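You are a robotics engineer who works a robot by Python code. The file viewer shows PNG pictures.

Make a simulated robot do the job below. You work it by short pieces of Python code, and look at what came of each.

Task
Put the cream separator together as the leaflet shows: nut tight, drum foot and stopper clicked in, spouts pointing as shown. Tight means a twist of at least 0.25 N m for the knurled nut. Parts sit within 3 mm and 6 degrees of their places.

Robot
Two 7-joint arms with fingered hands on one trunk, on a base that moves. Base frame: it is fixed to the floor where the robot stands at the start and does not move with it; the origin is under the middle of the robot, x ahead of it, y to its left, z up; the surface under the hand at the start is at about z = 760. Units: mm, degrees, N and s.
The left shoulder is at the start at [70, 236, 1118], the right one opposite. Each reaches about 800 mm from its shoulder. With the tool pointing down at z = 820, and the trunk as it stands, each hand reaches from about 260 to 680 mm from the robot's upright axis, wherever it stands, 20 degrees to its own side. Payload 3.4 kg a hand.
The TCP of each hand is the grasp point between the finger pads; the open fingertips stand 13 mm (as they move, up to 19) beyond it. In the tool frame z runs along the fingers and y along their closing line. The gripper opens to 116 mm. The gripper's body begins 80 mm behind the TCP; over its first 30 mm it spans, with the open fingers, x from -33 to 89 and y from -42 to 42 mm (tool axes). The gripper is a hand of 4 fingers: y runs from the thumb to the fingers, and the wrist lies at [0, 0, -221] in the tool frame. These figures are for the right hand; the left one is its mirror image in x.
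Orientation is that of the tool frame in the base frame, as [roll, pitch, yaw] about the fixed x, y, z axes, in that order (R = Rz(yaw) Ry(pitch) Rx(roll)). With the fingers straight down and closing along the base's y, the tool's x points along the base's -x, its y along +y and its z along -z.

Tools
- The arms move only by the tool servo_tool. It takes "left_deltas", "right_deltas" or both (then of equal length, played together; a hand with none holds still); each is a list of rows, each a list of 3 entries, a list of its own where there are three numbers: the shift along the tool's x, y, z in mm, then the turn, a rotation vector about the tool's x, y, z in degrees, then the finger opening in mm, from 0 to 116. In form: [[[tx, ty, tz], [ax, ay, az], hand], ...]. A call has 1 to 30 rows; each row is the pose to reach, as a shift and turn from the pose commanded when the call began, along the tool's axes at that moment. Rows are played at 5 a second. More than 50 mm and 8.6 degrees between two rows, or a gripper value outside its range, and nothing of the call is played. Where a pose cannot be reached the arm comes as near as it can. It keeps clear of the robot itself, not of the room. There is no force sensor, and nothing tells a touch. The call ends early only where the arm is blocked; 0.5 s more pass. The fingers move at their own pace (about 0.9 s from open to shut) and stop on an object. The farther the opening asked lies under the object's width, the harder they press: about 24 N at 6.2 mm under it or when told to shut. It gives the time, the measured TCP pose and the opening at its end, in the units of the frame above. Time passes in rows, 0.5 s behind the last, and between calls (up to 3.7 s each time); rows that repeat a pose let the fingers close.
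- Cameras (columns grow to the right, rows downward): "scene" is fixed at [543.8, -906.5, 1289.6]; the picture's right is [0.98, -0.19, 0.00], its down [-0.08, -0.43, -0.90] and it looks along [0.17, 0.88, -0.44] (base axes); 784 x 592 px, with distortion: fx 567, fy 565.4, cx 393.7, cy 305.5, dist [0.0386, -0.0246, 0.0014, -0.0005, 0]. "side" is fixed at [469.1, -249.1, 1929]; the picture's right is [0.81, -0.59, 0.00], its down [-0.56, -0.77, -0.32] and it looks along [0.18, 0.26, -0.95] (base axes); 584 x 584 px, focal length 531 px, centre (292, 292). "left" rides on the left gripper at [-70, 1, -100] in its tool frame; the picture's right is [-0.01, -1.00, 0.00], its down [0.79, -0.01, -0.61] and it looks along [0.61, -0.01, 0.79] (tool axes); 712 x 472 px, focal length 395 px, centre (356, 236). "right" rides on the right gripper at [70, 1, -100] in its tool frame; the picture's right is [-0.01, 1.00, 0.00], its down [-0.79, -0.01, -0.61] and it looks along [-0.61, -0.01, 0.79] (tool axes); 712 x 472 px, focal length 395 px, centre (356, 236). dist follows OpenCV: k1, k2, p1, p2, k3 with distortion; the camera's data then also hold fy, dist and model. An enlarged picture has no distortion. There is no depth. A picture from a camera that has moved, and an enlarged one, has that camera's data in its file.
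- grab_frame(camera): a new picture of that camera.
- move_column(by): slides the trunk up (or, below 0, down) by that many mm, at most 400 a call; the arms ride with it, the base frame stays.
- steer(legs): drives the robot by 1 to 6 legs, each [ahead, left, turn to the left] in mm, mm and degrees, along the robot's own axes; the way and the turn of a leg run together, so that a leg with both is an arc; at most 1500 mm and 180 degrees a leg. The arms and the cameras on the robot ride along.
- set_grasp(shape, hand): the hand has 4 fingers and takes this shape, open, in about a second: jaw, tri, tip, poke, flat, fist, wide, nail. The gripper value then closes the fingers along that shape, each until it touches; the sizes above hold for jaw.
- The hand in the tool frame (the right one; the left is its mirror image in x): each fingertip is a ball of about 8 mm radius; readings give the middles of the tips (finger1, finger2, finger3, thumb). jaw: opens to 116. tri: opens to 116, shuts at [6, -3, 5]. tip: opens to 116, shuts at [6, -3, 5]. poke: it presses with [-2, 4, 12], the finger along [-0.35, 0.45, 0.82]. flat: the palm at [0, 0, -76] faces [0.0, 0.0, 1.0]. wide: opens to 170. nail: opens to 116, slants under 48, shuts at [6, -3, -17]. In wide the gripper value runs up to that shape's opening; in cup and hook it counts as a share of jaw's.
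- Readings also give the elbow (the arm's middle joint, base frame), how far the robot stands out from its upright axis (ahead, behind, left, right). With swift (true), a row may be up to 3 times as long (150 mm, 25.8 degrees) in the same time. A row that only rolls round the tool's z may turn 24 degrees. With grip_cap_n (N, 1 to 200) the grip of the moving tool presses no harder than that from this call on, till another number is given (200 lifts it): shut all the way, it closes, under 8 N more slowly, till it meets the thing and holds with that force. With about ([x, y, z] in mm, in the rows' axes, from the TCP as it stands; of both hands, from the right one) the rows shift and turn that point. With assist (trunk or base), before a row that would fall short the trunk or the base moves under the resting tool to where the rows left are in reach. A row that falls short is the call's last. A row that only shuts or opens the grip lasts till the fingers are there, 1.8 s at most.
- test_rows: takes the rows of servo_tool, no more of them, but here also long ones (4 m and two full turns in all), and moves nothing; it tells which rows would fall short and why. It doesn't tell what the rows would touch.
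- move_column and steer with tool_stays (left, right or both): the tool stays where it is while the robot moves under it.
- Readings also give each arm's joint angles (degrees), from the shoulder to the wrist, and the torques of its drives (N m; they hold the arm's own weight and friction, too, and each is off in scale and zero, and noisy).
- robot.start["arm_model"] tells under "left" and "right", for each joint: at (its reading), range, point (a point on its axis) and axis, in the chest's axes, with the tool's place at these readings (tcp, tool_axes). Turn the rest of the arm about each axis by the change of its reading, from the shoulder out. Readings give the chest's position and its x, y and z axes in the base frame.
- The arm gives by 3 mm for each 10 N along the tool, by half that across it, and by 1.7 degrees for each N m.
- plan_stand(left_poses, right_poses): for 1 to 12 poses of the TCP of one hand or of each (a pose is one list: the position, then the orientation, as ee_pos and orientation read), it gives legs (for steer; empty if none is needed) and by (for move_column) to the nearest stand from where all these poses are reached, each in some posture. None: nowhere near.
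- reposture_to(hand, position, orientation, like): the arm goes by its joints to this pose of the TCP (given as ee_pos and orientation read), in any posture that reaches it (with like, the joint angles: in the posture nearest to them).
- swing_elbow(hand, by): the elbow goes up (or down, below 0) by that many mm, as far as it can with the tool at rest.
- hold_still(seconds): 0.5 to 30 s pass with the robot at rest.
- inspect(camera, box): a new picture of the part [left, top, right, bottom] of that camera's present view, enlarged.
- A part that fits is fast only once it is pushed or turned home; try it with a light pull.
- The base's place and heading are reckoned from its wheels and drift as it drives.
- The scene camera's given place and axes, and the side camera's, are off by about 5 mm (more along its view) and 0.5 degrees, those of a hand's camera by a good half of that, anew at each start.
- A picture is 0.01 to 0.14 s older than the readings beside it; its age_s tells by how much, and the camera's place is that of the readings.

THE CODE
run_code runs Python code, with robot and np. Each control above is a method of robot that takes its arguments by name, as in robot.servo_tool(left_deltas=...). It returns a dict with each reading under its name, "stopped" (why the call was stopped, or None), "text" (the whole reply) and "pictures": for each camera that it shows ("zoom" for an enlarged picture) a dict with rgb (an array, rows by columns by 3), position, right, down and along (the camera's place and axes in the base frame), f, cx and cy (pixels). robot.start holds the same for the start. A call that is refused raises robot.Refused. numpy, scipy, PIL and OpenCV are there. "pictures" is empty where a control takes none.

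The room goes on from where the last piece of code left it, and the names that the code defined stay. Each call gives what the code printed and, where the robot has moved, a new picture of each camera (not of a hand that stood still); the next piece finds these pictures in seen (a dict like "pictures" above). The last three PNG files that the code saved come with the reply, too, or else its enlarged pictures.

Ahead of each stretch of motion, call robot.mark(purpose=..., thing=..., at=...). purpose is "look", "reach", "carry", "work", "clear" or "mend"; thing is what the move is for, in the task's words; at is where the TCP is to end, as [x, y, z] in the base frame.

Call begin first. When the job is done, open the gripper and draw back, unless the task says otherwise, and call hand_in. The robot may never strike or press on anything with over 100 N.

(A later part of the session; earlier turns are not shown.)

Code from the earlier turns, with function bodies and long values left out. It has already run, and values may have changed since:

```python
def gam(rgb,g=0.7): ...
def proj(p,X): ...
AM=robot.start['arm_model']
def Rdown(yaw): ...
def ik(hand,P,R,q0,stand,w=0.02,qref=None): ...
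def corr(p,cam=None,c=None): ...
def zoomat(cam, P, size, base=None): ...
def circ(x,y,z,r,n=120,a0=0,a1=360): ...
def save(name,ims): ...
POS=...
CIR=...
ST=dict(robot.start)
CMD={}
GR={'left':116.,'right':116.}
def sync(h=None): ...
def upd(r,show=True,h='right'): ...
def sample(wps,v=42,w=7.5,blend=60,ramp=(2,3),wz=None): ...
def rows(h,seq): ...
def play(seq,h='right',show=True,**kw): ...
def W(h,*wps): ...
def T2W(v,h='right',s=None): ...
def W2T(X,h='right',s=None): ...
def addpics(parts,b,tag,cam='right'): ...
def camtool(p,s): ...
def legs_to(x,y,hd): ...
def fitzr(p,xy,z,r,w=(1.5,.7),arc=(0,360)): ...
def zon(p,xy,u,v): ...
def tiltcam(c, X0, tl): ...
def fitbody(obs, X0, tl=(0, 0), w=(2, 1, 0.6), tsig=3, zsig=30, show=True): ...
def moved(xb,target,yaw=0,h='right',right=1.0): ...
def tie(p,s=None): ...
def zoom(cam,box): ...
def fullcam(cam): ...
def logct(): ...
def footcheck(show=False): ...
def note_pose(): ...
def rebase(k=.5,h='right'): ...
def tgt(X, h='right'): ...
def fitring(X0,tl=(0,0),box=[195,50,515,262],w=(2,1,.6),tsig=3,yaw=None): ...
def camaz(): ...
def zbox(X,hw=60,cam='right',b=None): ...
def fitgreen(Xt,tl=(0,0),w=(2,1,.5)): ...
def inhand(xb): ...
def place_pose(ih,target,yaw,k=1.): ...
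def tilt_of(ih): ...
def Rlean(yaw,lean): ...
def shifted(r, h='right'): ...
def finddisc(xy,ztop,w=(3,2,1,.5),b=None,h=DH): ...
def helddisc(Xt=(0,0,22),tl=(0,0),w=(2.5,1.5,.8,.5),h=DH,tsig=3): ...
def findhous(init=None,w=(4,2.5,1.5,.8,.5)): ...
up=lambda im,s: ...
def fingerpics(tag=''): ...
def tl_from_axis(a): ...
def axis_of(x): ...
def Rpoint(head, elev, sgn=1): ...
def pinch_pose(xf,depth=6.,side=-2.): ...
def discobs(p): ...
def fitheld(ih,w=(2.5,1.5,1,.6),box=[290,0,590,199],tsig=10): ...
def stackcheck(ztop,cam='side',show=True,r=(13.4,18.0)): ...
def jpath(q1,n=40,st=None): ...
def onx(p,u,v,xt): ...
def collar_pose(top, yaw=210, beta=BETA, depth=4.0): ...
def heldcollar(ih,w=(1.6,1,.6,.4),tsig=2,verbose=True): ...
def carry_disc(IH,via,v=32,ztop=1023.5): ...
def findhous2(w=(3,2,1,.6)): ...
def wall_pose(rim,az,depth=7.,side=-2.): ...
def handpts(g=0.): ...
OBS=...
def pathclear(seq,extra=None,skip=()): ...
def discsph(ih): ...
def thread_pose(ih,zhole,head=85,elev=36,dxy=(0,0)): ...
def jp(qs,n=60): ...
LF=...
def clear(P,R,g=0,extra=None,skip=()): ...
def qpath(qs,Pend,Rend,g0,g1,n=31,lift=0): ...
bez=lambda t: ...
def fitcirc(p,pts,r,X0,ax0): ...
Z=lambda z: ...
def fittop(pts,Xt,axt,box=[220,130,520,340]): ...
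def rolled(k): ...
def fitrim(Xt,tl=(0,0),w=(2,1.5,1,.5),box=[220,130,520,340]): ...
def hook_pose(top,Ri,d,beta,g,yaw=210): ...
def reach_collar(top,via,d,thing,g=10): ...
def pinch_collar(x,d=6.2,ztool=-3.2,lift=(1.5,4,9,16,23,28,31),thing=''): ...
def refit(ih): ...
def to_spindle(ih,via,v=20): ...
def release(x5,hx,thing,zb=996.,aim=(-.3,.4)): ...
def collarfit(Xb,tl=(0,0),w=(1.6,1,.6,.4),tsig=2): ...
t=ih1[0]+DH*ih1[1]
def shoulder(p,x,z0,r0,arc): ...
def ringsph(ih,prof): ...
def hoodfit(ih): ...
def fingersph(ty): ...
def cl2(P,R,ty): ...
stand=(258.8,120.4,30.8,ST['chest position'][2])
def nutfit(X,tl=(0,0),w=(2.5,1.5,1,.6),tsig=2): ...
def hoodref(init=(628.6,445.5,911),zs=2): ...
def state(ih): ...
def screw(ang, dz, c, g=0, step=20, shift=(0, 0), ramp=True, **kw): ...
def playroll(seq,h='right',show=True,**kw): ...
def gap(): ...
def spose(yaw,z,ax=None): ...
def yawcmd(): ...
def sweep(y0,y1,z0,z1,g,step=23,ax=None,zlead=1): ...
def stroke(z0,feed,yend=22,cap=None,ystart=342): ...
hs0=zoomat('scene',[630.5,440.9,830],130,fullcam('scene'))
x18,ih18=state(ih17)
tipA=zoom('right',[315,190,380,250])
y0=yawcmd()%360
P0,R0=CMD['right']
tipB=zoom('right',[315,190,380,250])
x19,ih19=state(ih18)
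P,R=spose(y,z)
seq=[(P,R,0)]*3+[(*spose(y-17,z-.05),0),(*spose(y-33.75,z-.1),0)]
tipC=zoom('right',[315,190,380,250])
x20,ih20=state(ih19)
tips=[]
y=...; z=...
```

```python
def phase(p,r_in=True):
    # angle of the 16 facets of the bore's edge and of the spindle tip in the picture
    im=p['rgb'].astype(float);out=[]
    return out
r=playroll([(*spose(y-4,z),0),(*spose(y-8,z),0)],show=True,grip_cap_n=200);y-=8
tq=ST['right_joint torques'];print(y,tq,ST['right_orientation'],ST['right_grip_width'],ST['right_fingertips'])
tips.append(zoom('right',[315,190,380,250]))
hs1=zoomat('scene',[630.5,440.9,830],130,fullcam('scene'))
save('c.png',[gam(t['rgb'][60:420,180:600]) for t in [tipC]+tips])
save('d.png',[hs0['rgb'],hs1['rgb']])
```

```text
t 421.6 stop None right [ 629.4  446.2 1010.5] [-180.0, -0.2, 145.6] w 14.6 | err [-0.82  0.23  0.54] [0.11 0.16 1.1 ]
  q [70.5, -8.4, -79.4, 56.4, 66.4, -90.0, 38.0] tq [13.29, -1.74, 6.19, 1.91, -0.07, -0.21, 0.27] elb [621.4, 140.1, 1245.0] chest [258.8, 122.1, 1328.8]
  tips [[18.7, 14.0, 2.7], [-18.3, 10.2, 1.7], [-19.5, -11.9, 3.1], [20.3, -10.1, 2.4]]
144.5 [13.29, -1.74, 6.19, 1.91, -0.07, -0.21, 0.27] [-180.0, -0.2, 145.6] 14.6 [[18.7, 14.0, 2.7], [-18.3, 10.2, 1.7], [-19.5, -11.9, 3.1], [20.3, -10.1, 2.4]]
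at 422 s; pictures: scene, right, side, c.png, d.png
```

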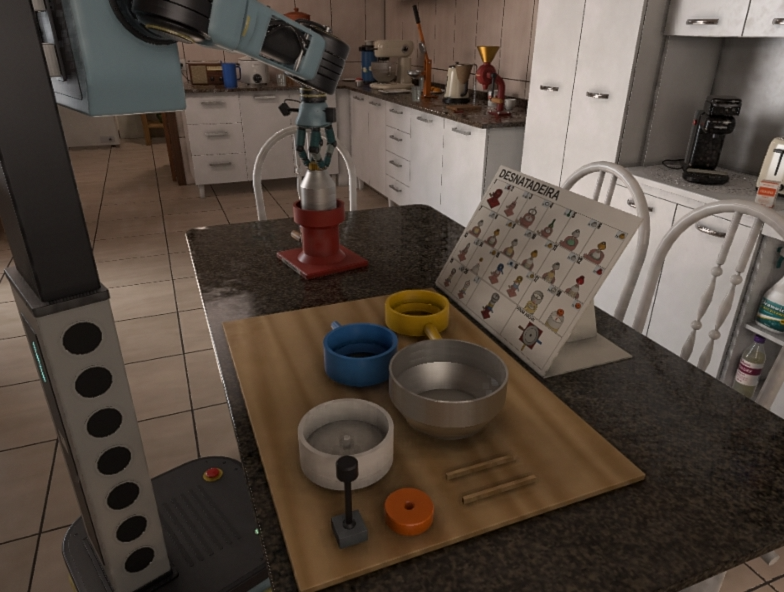

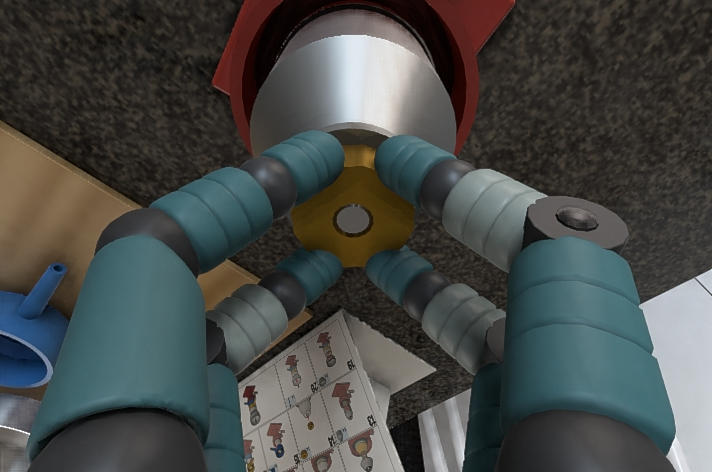

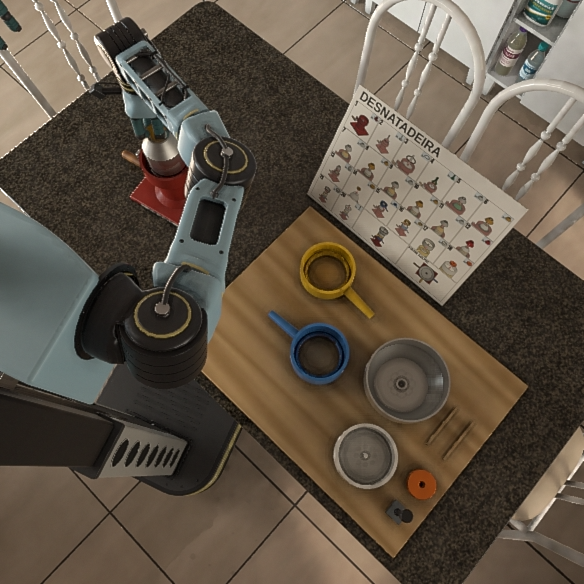

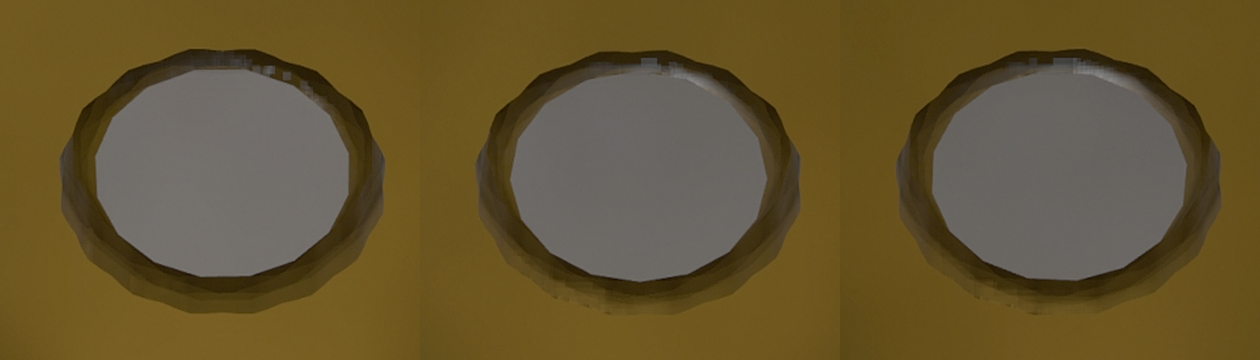

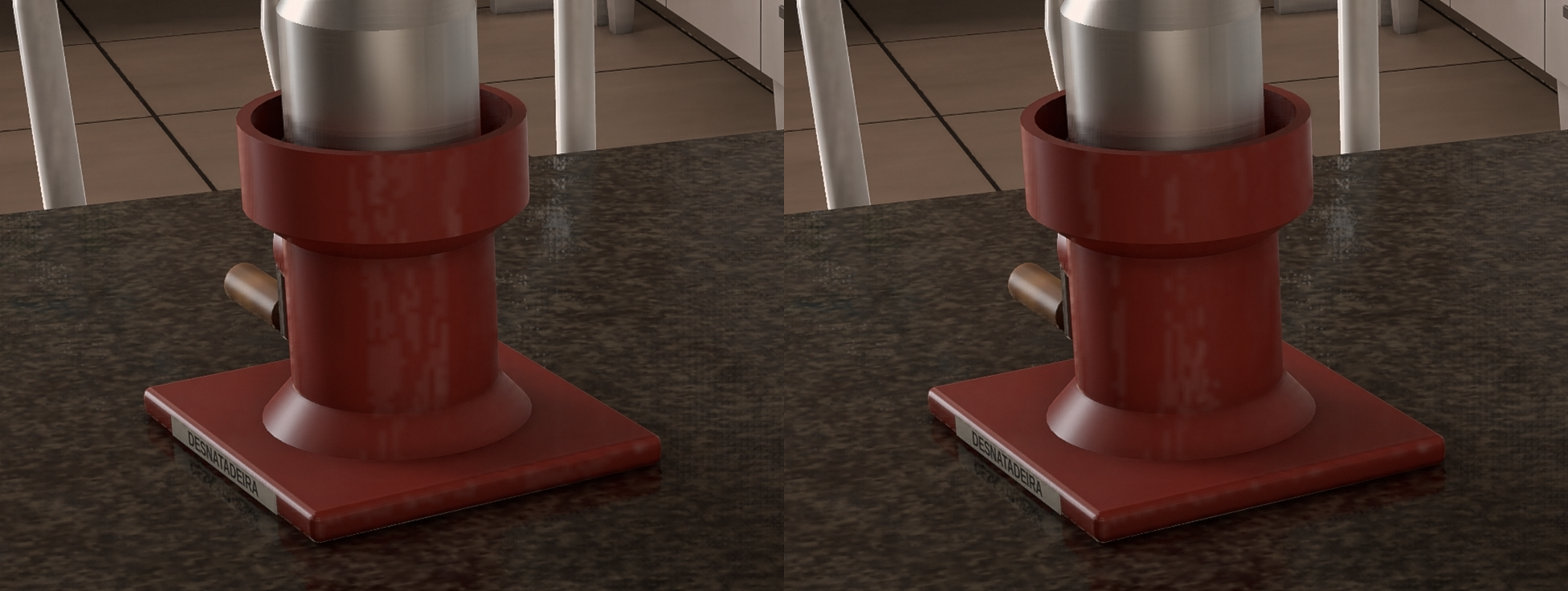

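```python
sc=fullcam('scene');sd=fullcam('side')
l1=zoom('scene',[440,255,570,365]);l2=zoom('side',[305,170,485,310])
save('a.png',[gam(l1['rgb']),gam(l2['rgb'])])
b1=zoomat('scene',[653,-94.8,800],110,sc);b2=zoomat('side',[645,-60,800],120,sd)
save('b.png',[gam(b1['rgb']),gam(b2['rgb'])])
y1=zoomat('scene',[790,20,795],110,sc);y2=zoomat('side',[790,10,795],120,sd)
save('c.png',[gam(y1['rgb']),gam(y2['rgb'])])
print(POS);print(CIR);print(OBS)
```

```text
{'foot': [np.float64(497.15442355701236), np.float64(40.79918504436415)], 'ring': [np.float64(516.2483173896624), np.float64(-72.82797246316873)], 'green': [558.3, -205.1], 'gold': [np.float64(638.9571967321244), np.float64(120.78832433694342)], 'silver': [np.float64(881.2441664929315), np.float64(-179.89403997001)], 'red': [np.float64(903.5905607278754), np.float64(-270.37292931197555)], 'hood': [np.float64(905.2344315566339), np.float64(-369.0416414974071)], 'nut': [np.float64(628.5237451955624), np.float64(-200.4777837992611)], 'blue': [np.float64(652.9613408601697), np.float64(-94.7717810302811)], 'yel': [np.float64(783.7561287820625), np.float64(47.99547587505305)], 'chamber': [np.float64(601.9429430578539), np.float64(-315.77734903844987)], 'float': [np.float64(661.5935719402369), np.float64(-427.12246519716257)], 'bowl': [np.float64(758.5386441808457), np.float64(-248.0849308493451)], 'stopper': [589, -439], 'hous': [np.float64(627.9), np.float64(447.9)]}
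{'foot.fl': [np.float64(782.6902470035277), np.float64(43.77659476721521)], 'foot.boss': [np.float64(786.6605022793065), np.float64(34.29694333481518)], 'foot.top': [np.float64(896.250138530334), 4.9], 'ring.o': [np.float64(776.4861377889133), np.float64(42.792769131715346)], 'ring.i': [np.float64(776.4861377889133), np.float64(35.82703681753947)], 'green.i': [np.float64(857.3665742151044), np.float64(9.336931305538817)], 'green.b': [np.float64(772.608179792161), np.float64(33.74914613287446)], 'gold.i': [np.float64(815.2592579864884), np.float64(13.404083078193274)], 'gold.o': [np.float64(815.2592579864884), np.float64(17.98374618352567)], 'silver.i': [np.float64(822.0973636502601), np.float64(13.401923443155026)], 'silver.o': [np.float64(822.0973636502601), np.float64(17.993755031573325)], 'red.i': [np.float64(807.3404685645124), np.float64(13.425986288879951)], 'red.o': [np.float64(807.3404685645124), np.float64(17.897389286682422)], 'hood.i': [np.float64(869.2352592318254), np.float64(9.455849107642836)], 'hood.o': [np.float64(869.2352592318254), np.float64(23.892304589618263)], 'nut.o': [np.float64(786.4731203676673), np.float64(18.691317339046595)], 'nut.i': [np.float64(786.4731203676673), np.float64(6.185251238065873)], 'blue.i': [np.float64(828.4010067653903), np.float64(55.560656899003895)], 'blue.o': [np.float64(828.4010067653903), np.float64(61.654357825545446)], 'yel.i': [np.float64(818.3414725666613), np.float64(55.5925291327647)], 'yel.o': [np.float64(818.3414725666613), np.float64(61.66759994131352)], 'chamber.i': [np.float64(828.3629451975601), np.float64(55.622127813206205)], 'chamber.o': [np.float64(828.3629451975601), np.float64(61.67873911147835)], 'float.i': [np.float64(790.7469890529138), np.float64(6.8388677071149155)], 'bowl.i': [np.float64(854.8575936657327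), np.float64(81.24793746947705)], 'bowl.o': [np.float64(854.8575936657327), np.float64(84.80280494583668)], 'hous.i': [910.2, np.float64(55.680622242056764)], 'hous.o': [910.2, np.float64(61.78586182133185)]}
{'hous': (np.float64(628.5568622218726), np.float64(446.50267873713767), 62, 910), 'cone': (np.float64(628.5568622218726), np.float64(446.50267873713767), 25, 998), 'spin': (np.float64(628.5568622218726), np.float64(446.50267873713767), 6, 1010), 'yel': (787, 56, 63, 819), 'blue': (657, -89, 63, 829), 'bowl': (766, -241, 85, 856), 'cham': (609, -311, 62, 829), 'stop': (599, -434, 15, 877), 'cone2': (np.float64(628.5568622218726), np.float64(446.50267873713767), 34, 978), 'cone3': (np.float64(628.5568622218726), np.float64(446.50267873713767), 42, 959)}
at 422 s; pictures: a.png, b.png, c.png
```

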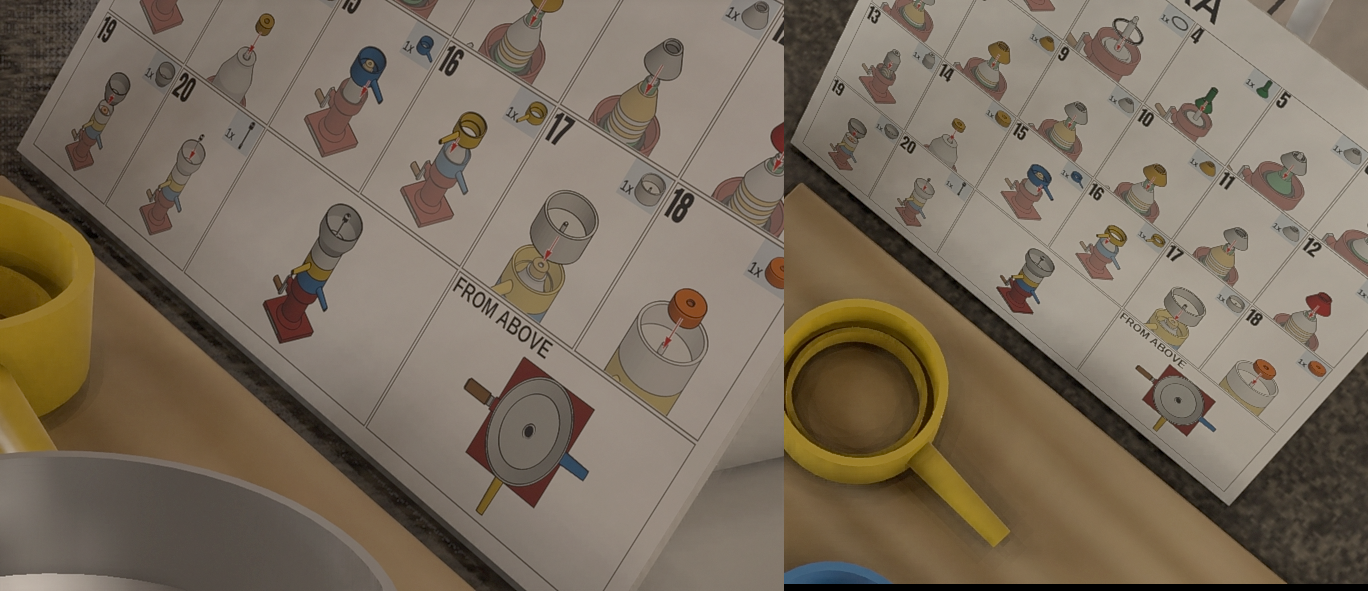

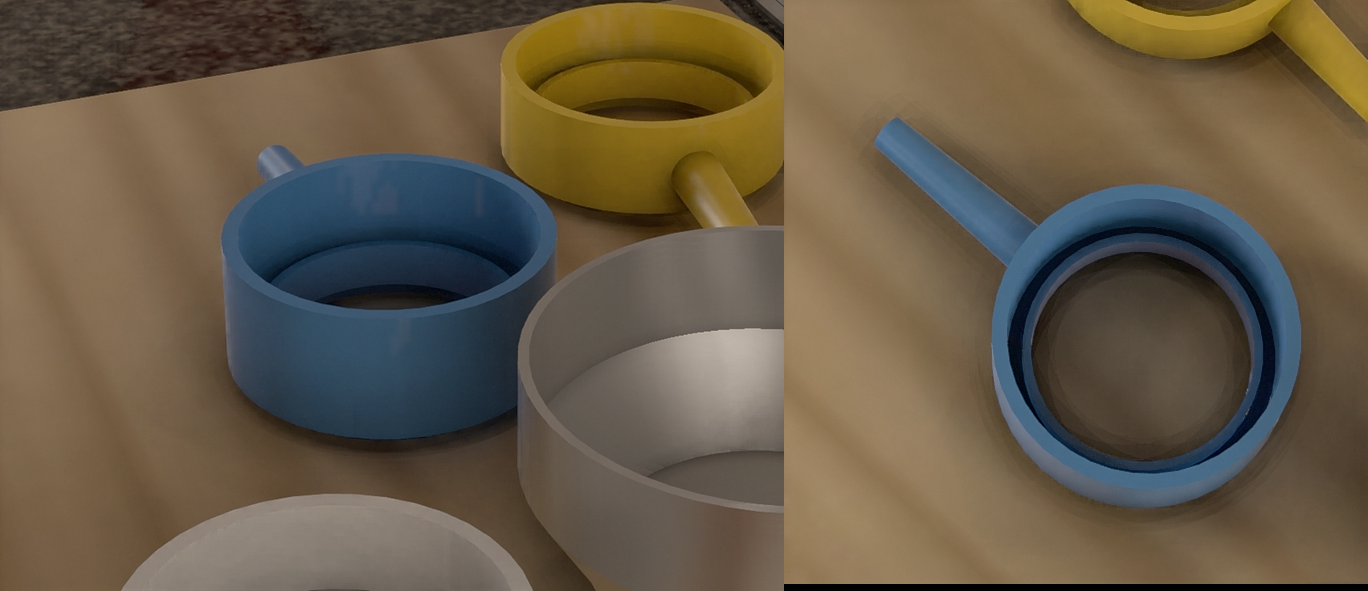

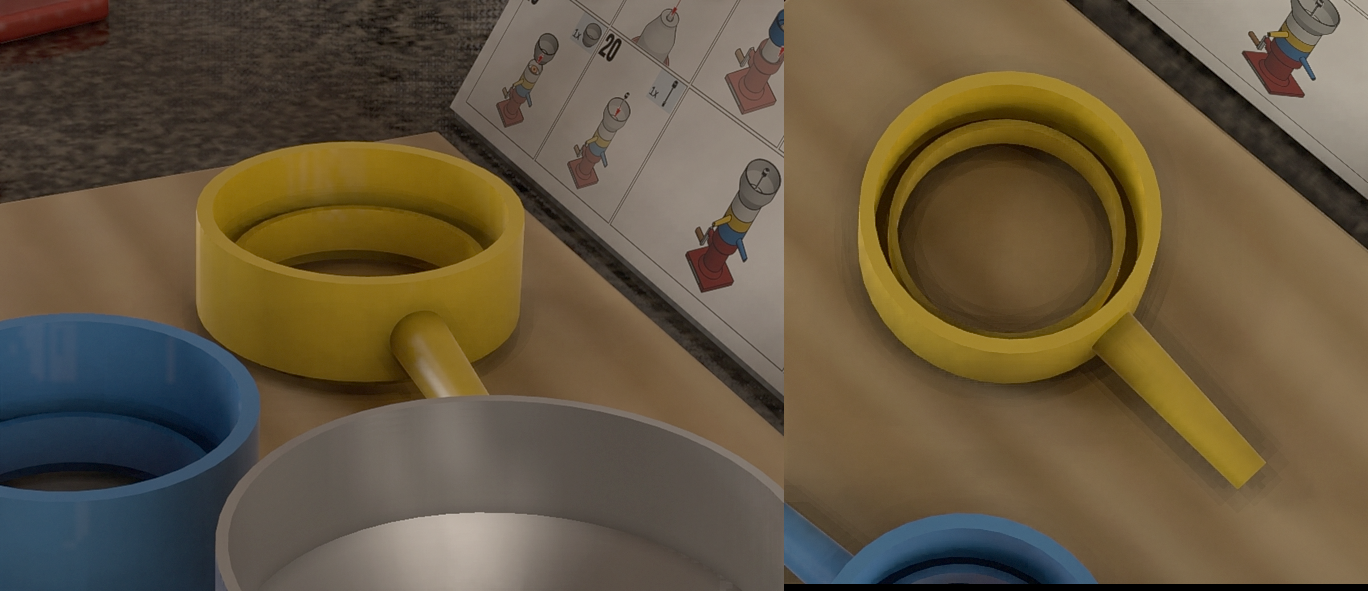

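```python
import cv2
def rect(p,o,a,b,s0,s1,t0,t1,ppm=5):
    S,T=np.meshgrid(np.arange(s0,s1,1/ppm),np.arange(t1,t0,-1/ppm));X=o+S[...,None]*a+T[...,None]*b
    uv=proj(corr(p),X).astype(np.float32);return cv2.remap(p['rgb'],uv[...,0],uv[...,1],cv2.INTER_CUBIC)
o=LF[3];a=LF[2]-o;La=np.linalg.norm(a);a/=La;b=(LF[0]-o+LF[1]-LF[2])/2;b-=a*(a@b);Lb=np.linalg.norm(b);b/=Lb
print(La,Lb)
Xc=o+a*345+b*45
p1=zoomat('scene',Xc,60,sc);p2=zoomat('side',Xc,60,sd)
i1=rect(p1,o,a,b,275,415,0,95);i2=rect(p2,o,a,b,275,415,0,95)
save('a.png',[gam(i1),gam(i2)])
b1=zoomat('scene',[653,-94.8,800],75,sc);b2=zoomat('side',[653,-94.8,800],75,sd)
save('b.png',[gam(b1['rgb']),gam(b2['rgb'])])
```

```text
417.2236149043562 302.4512003791888
at 422 s; pictures: a.png, b.png
```

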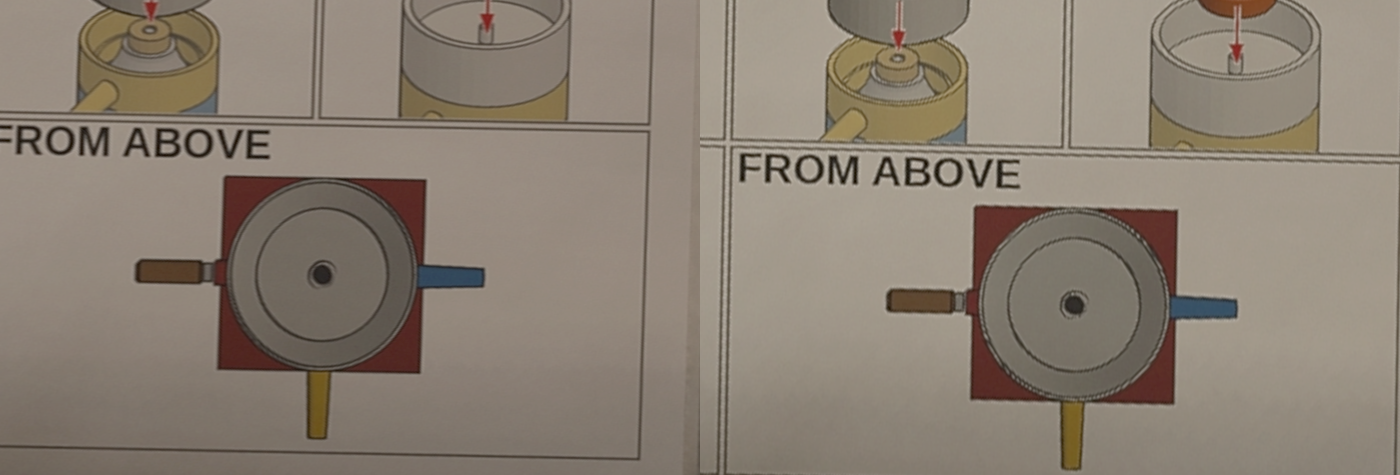

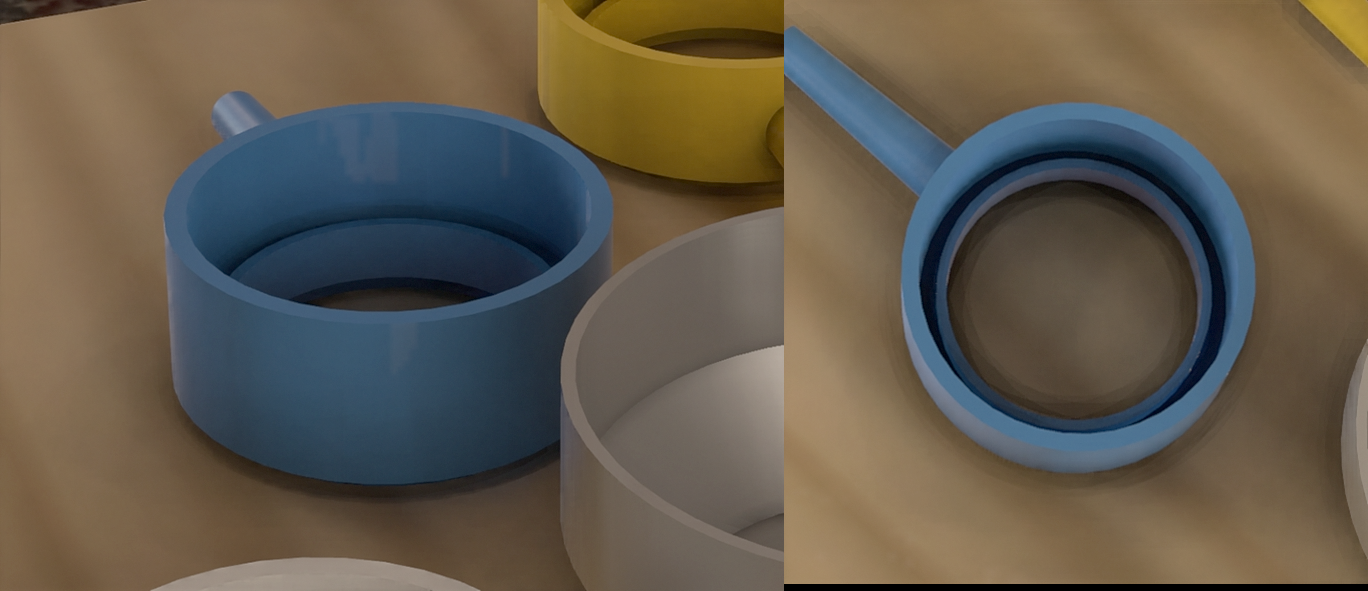

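```python
def topview(p,c,z,half,ppm=3):
    return rect(p,np.array([c[0],c[1],z]),np.array([1.,0,0]),np.array([0,1.,0]),-half,half,-half,half,ppm)
hp=zoom('right',[170,0,540,245])
ims=[gam(topview(hs1,(630.5,440.9),762.5,135,2.5)),gam(topview(zoomat('side',[630,441,770],140,sd),(630.5,440.9),774,135,2.5))]
save('a.png',ims)
bs=zoomat('side',[640,-40,795],120,sd);ys=zoomat('side',[790,-10,795],120,sd)
save('b.png',[gam(topview(bs,(653,-94.8),795,160,2.2)),gam(topview(ys,(783.8,48),791,160,2.2))])
save('c.png',gam(topview(hp,(628.8,446),774,135,2.5)))
```

```text
at 422 s; pictures: a.png, b.png, c.png
```

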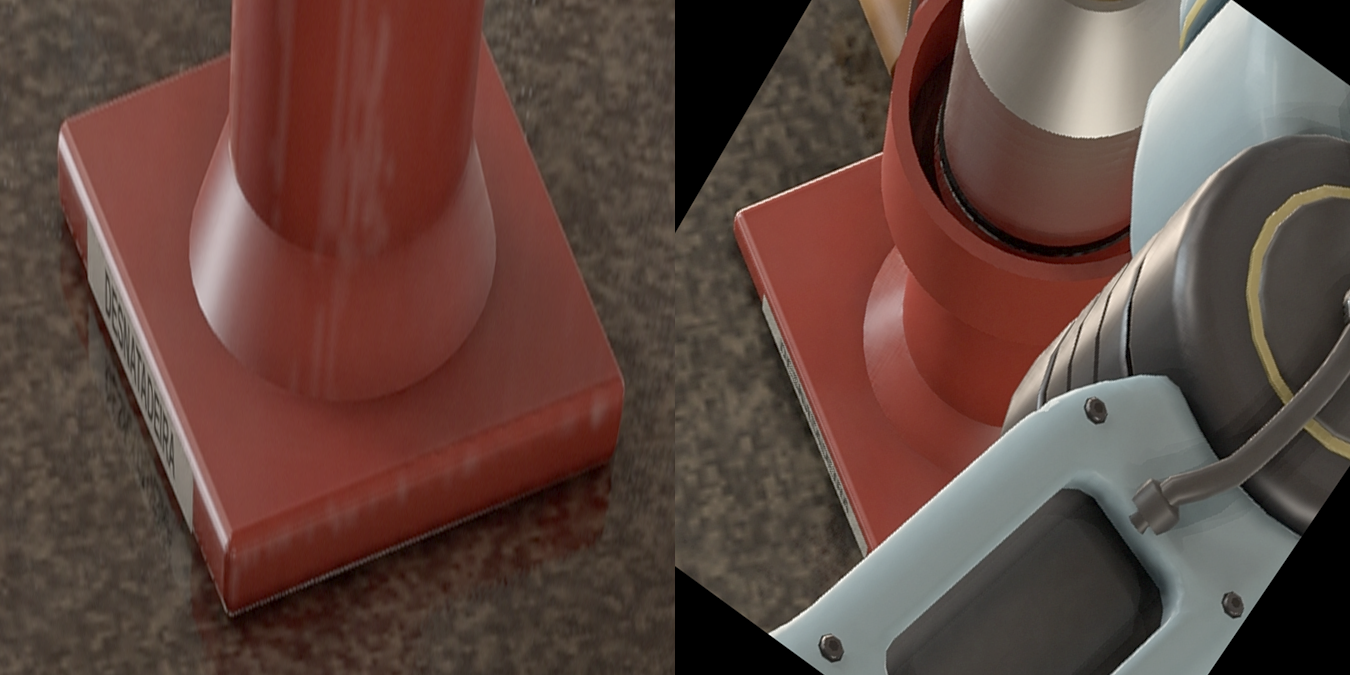

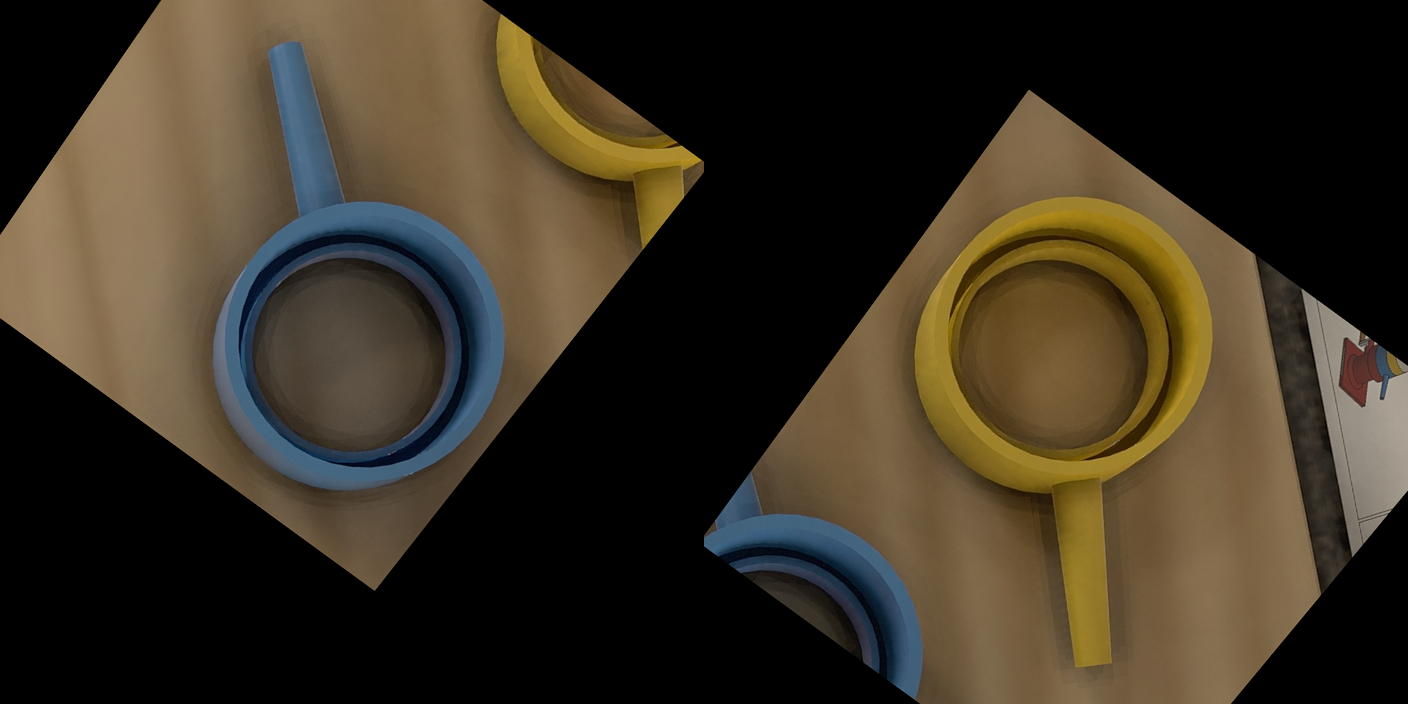

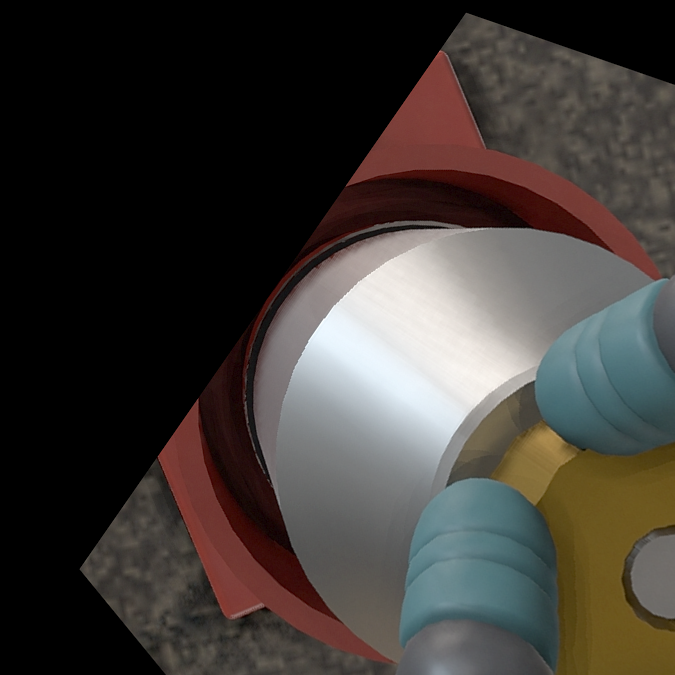

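```python
print(np.array(AM['right']['range']),stand)
```

```text
[[ -66.  170.]
 [ -23.  147.]
 [-147.  147.]
 [   2.  144.]
 [-164.  164.]
 [-115.  115.]
 [-172.  172.]] (258.8, 120.4, 30.8, 1330.2)
at 422 s; pictures: none, as the robot has not moved
```

```python
def track(seq,q0=None,st=None,every=3,pr=True):
    q=np.array(ST['right_joint angles'] if q0 is None else q0,float);st=st or stand;lo,hi=np.array(AM['right']['range']).T;worst=(99,0,0);me=0
    for i,s in enumerate(seq):
        q,e,el=ik('right',s[0],s[1],q,st);m=np.minimum(q-lo,hi-q);me=max(me,e)
        if m.min()<worst[0]: worst=(round(m.min(),1),int(m.argmin())+1,i)
        if pr and (i%every==0 or i==len(seq)-1): print(i,np.round(s[0]),np.round(q),round(e,1),np.round(el))
    print('worst margin',worst,'max err',round(me,1));return q
BL=np.array([657.2,-89.3]);ZB=827.5
OBS['cone']=(628.8,445.7,25,1012)
yb=103.0
seqA=sample(W('right',([629.5,445.8,1045],144,140),([690,250,1020],130,140),([680,-20,930],108,140),([*BL,ZB+50],yb,140)),v=46,w=7.5,blend=70)
print(len(seqA),pathclear(seqA));q=track(seqA)
t=robot.test_rows(right_deltas=rows('right',seqA));print(t['text'][:600])
def WP(P,yaw,g): return (np.array(P,float),Rdown(yaw),g)
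wps=[WP([*BL,ZB-8],yb,0),WP([*BL,ZB+60],yb,0),WP([700,40,1000],yb+50,0),WP([690,230,1090],yb+120,0),WP([628.8,445.7,1090],yb+189.7,0)]
seqB=sample(wps,v=35,w=7.5,blend=70);q=track(seqB,q)
```

```text
16 {'cone': (9.7, 0), 'spin': (27.6, 0), 'blue': (37.7, 15), 'cone2': (33.1, 0)}
0 [ 630.  444. 1024.] [ 71.  -8. -79.  56.  67. -91.  39.] 0.0 [ 622.  140. 1251.]
3 [ 663.  337. 1031.] [ 67.  17. -76.  89.  68. -96.  52.] 0.0 [ 681.   33. 1232.]
6 [ 688.  210. 1006.] [ 59.  43. -74. 111.  68. -92.  58.] 0.0 [ 688.  -95. 1226.]
9 [684.  84. 965.] [ 49.  69. -75. 126.  65. -79.  61.] 0.0 [ 647. -211. 1256.]
12 [672. -37. 914.] [ 40.  90. -83. 128.  60. -57.  61.] 0.0 [ 595. -273. 1311.]
15 [657. -89. 878.] [ 34.  94. -89. 124.  55. -46.  63.] 0.0 [ 583. -282. 1323.]
worst margin (np.float64(14.6), 2, 0) max err 0.0
Traceback (most recent call last):
  File "code191", line 13, in <module>
    t=robot.test_rows(right_deltas=rows('right',seqA));print(t['text'][:600])
Refused: 140.0 is not a number from 0 to 116
at 422 s; pictures: none, as the robot has not moved
```

```python
def g0(seq): return [(P,R,min(g,116)) for P,R,g in seq]
t=robot.test_rows(right_deltas=rows('right',g0(seqA)));print(t['text'][:600])
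def WP(P,yaw,g): return (np.array(P,float),Rdown(yaw),g)
wps=[WP([*BL,ZB-8],yb,0),WP([*BL,ZB+60],yb,0),WP([700,40,1000],yb+50,0),WP([690,230,1090],yb+120,0),WP([628.8,445.7,1090],yb+189.7,0)]
seqB=sample(wps,v=35,w=7.5,blend=70);q=track(seqB,q)
```

```text
every row is in reach
right fingertips at the last pose, as now bent (base frame): [[667.0, -68.0, 876.0], [672.0, -106.0, 877.0], [650.0, -111.0, 876.0], [643.0, -72.0, 877.0]]
0 [657. -89. 831.] [ 32.  86. -91. 116.  51. -42.  65.] 0.0 [ 597. -269. 1291.]
3 [665. -65. 904.] [ 37.  94. -85. 128.  59. -52.  55.] 0.0 [ 585. -281. 1324.]
6 [683. -11. 955.] [ 44.  90. -78. 131.  66. -66.  34.] 0.0 [ 599. -271. 1313.]
9 [ 696.   49. 1000.] [ 51.  79. -72. 130.  71. -79.  17.] 0.0 [ 630. -241. 1288.]
12 [ 696.  107. 1032.] [ 58.  67. -71. 127.  74. -89.   1.] 0.0 [ 662. -196. 1268.]
15 [ 693.  167. 1060.] [ 65.  54. -71. 120.  76. -95. -16.] 0.0 [ 688. -137. 1260.]
18 [ 686.  229. 1082.] [ 70.  40. -73. 111.  77. -99. -34.] 0.0 [ 703.  -72. 1262.]
21 [ 671.  296. 1090.] [ 74.  26. -76. 100.  77. -99. -53.] 0.0 [ 702.   -4. 1268.]
24 [ 652.  365. 1090.] [ 77.  12. -78.  84.  77. -98. -76.] 0.0 [ 683.   64. 1277.]
27 [ 634.  429. 1090.] [  80.   -3.  -80.   65.   77.  -95. -100.] 0.0 [ 647.  125. 1290.]
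29 [ 629.  446. 1090.] [  81.   -7.  -81.   59.   77.  -94. -107.] 0.0 [ 633.  141. 1294.]
worst margin (np.float64(12.8), 4, 7) max err 0.0
at 422 s; pictures: scene, side
```

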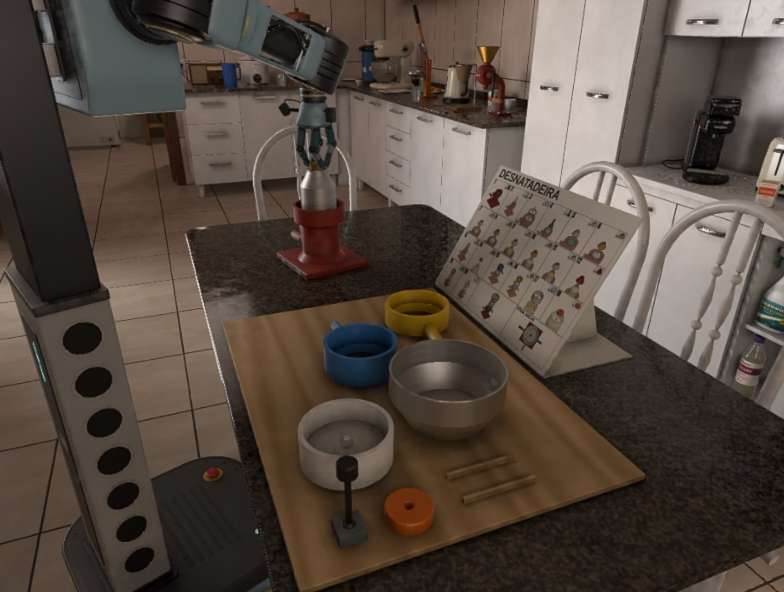

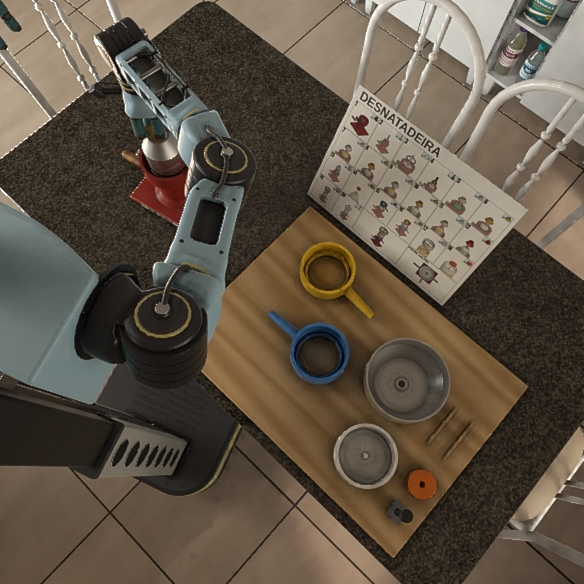

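```python
robot.mark(purpose='clear',thing='knurled nut',at=[629.5,445.8,1045])
r=robot.set_grasp(shape='wide',hand='right');upd(r);GR['right']=170
print(r['text'][:200])
tipD=zoom('right',[315,190,380,250]);nutrest=zoomat('scene',[630.5,440.9,1000],40,sc)
robot.mark(purpose='reach',thing='blue spout',at=[*BL,ZB-8])
seqA=sample(W('right',([629.5,445.8,1045],144,170),([690,250,1020],130,160),([680,-20,930],108,145),([*BL,ZB+45],yb,140)),v=46,w=7.5,blend=70)
play(seqA)
save('a.png',[gam(tipD['rgb']),gam(nutrest['rgb'])])
```

```text
t 422.5 stop None right [ 629.5  446.1 1011.2] [-179.9, 0.2, 144.4] w 166.8 | err [-0.72  0.13  1.24] [-0.2 -0.1 -0.1]
  q [70.5, -8.4, -79.3, 56.3, 66.3, -90.2, 39.2] tq [13.77, -2.98, 6.09, 2.09, 0.04, -0.19, -0.27] elb [621.4, 140.1, 1245.0] chest [258.7, 122.1, 1328.8]
  tips [[19.4, 91.4, -10.0], [-19.3, 88.5, -9.3], [-19.2, -87.0, -8.4], [18.8, -89.9, -9.4]]
time_s: 422.5
left_ee_pos: [450.5, 546.3, 1308.0]
left_orientation: [-179.8, -0.1, -149.2]
left_grip_width: 115.9
left_shape: jaw
left_fingertips: [[-19.4, 66.1, 5.0], [19.1, 66.2, 5.1], [19.2, -66.7,
t 426.9 stop None right [659.2 -90.3 873.3] [179.7, -0.1, 103.0] w 143.1 | err [ 2.  -1.   0.8] [ 0.16 -0.27 -0.  ]
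  q [30.3, 93.9, -85.0, 124.0, 54.6, -44.8, 63.2] tq [3.68, 6.55, 4.45, 1.43, -0.05, -0.17, -0.22] elb [581.6, -281.5, 1322.9] chest [258.6, 118.9, 1329.1]
  tips [[19.2, 77.5, -3.1], [-19.6, 78.7, -3.1], [-18.7, -78.5, -3.3], [18.8, -78.4, -3.5]]
at 427 s; pictures: scene, right, side, a.png
```

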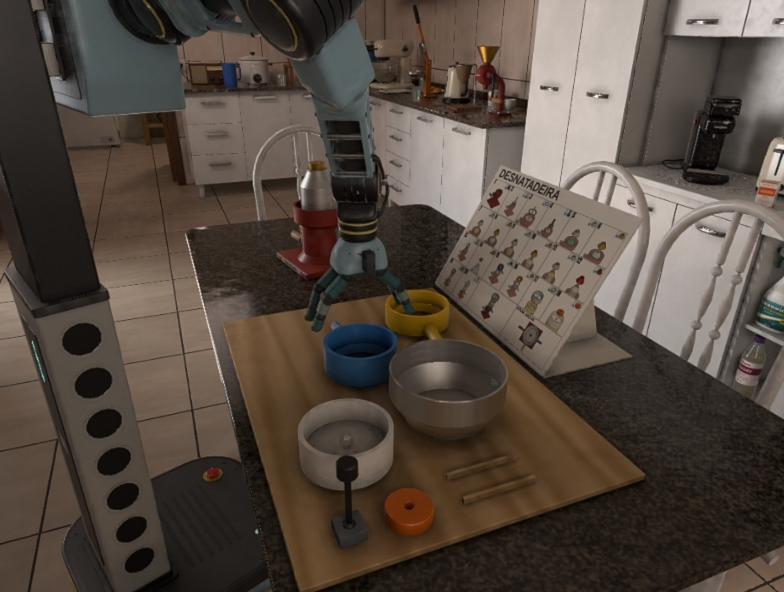

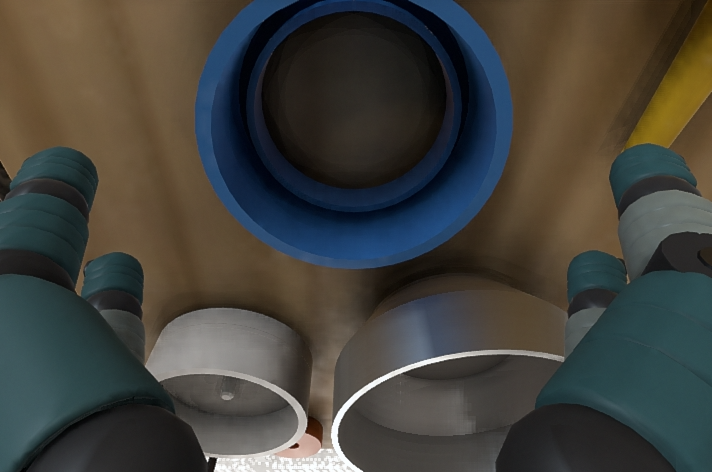

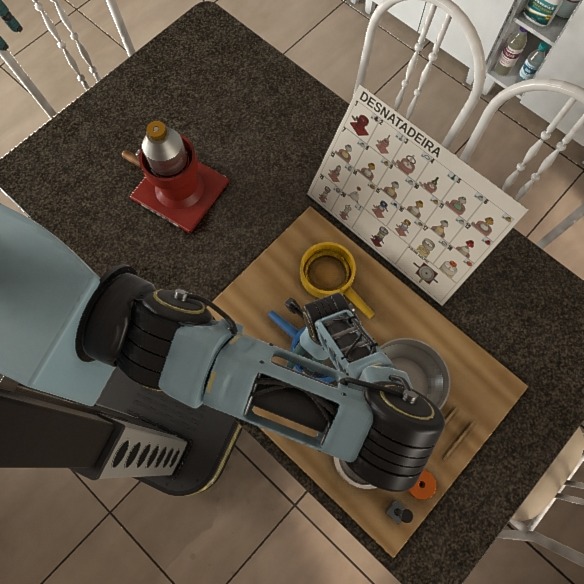

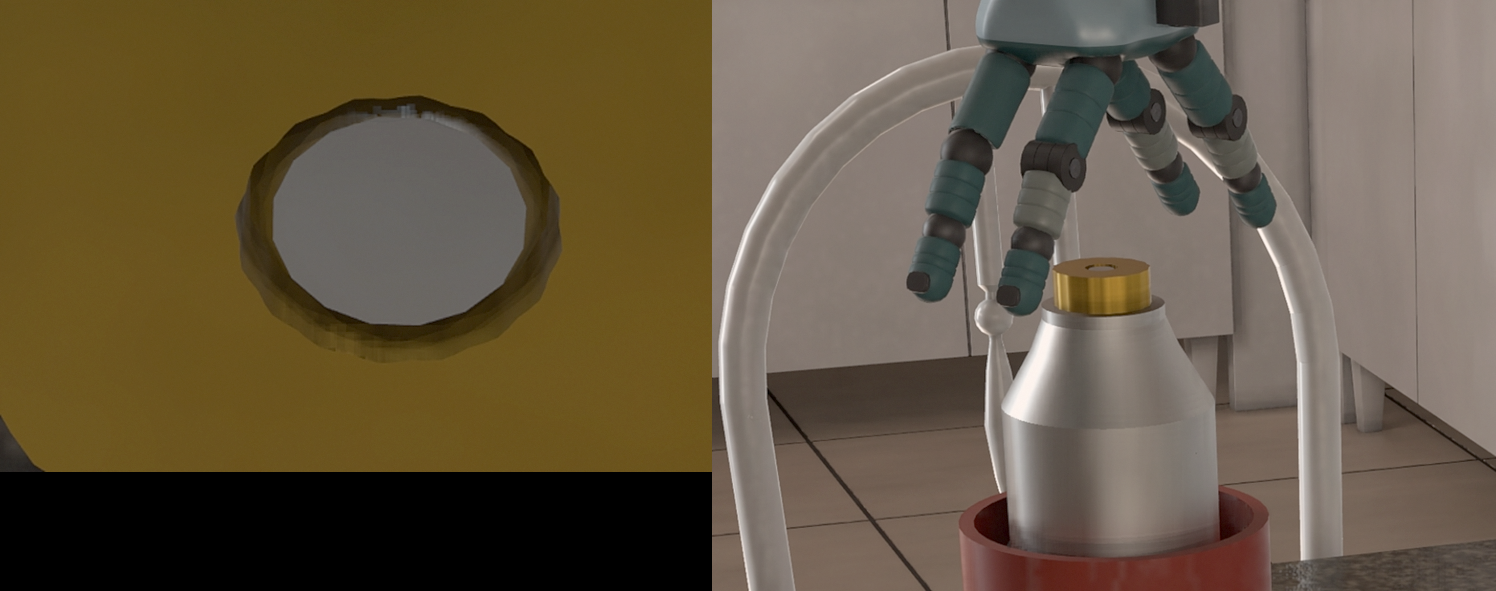

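```python
A=camaz();p=zoom('right',[150,0,570,278])
xb,e,ims=fitbody([(p,0,55.6,(A+50,A+310)),(p,0,61.7,(A+50,A+310))],[*BL,ZB],w=(4,2.5,1.5,.8,.5),tsig=.02,zsig=3)
print(xb,e,W2T(xb[:3]))
im=ims[0]
for (z_,r_,col) in [(-30,45,(255,255,0)),(-30,49,(255,255,0)),(-50,45,(0,255,255))]:
    for u,v in proj(corr(p),circ(xb[0],xb[1],xb[2]+z_,r_,n=48)): cv2.circle(im,(int(u),int(v)),1,col,-1)
save('a.png',up(gam(im),2))
pblue=p
```

```text
[659.33 -89.83 826.64   0.    -0.  ] 0.24 [ 0.35 -0.01 46.66]
at 427 s; pictures: a.png
```

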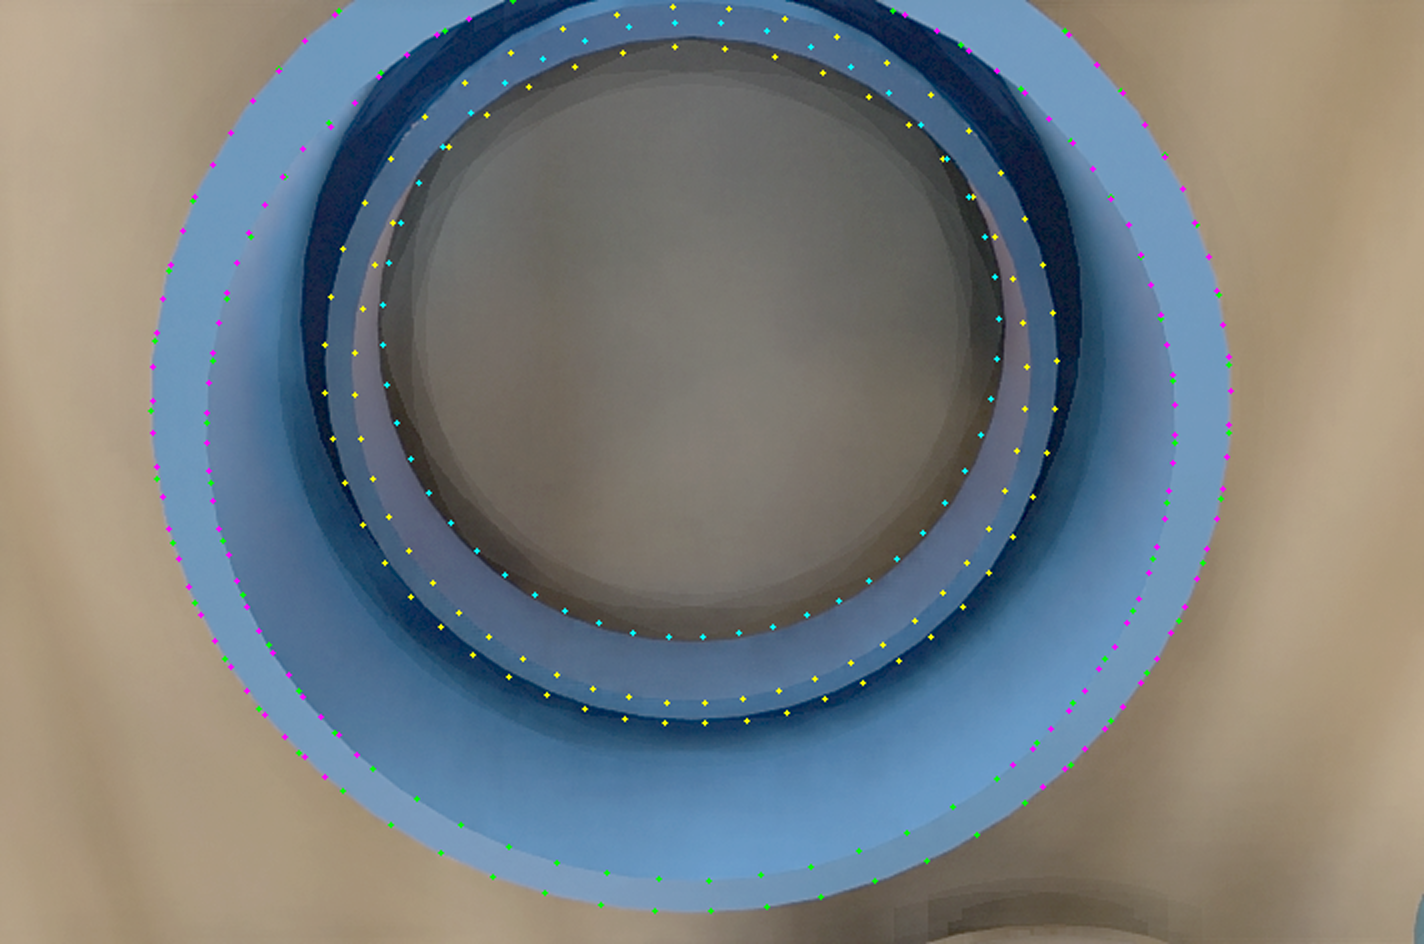

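```python
P0,R0=CMD['right'];Pg=P0+R0@(W2T(xb[:3])+[0,0,8.5])
seq=sample(W('right',(Pg,None,136)),v=22,ramp=(1,2))+[(Pg,R0,100)]*3
play(seq,grip_cap_n=20)
def ringfit(X,tl=(0,0),w=(2.5,1.5,.8,.5),tsig=2,zsig=30,zin=-32,box=[60,0,660,397]):
    A=camaz();p=zoom('right',box)
    x,e,ims=fitbody([(p,0,55.6,(A+15,A+345)),(p,0,61.7,(A+15,A+345))],X,tl,w=w,tsig=tsig,zsig=zsig);ih=inhand(x);print('ring',x,e,'in tool',ih[0],ih[1]*100);return x,ih,ims,p
xg,ihg,ims,p=ringfit(T2W(np.array([0.,0,-8.5])))
save('a.png',up(ims[0],2));save('b.png',gam(zoomat('scene',[653,-94.8,820],85,sc)['rgb']))
```

```text
t 429.5 stop None right [656.7 -89.4 819.1] [179.7, 0.0, 103.0] w 111.2 | err [-0.41 -0.43  1.76] [ 0.07 -0.29  0.  ]
  q [27.1, 84.6, -86.9, 113.8, 49.6, -40.9, 65.8] tq [2.8, 5.53, 3.67, 1.96, -0.05, 0.13, -0.25] elb [598.1, -268.2, 1281.8] chest [258.1, 118.9, 1329.1]
  tips [[19.4, 66.4, 2.8], [-18.9, 67.9, 3.2], [-18.5, -64.0, 4.8], [19.2, -63.8, 4.0]]
ring [658.35 -89.12 826.73  -0.1   -0.23] 0.25 in tool [-0.1   1.71 -7.62] [   0.26    0.18 -100.  ]
at 430 s; pictures: scene, right, side, a.png, b.png
```

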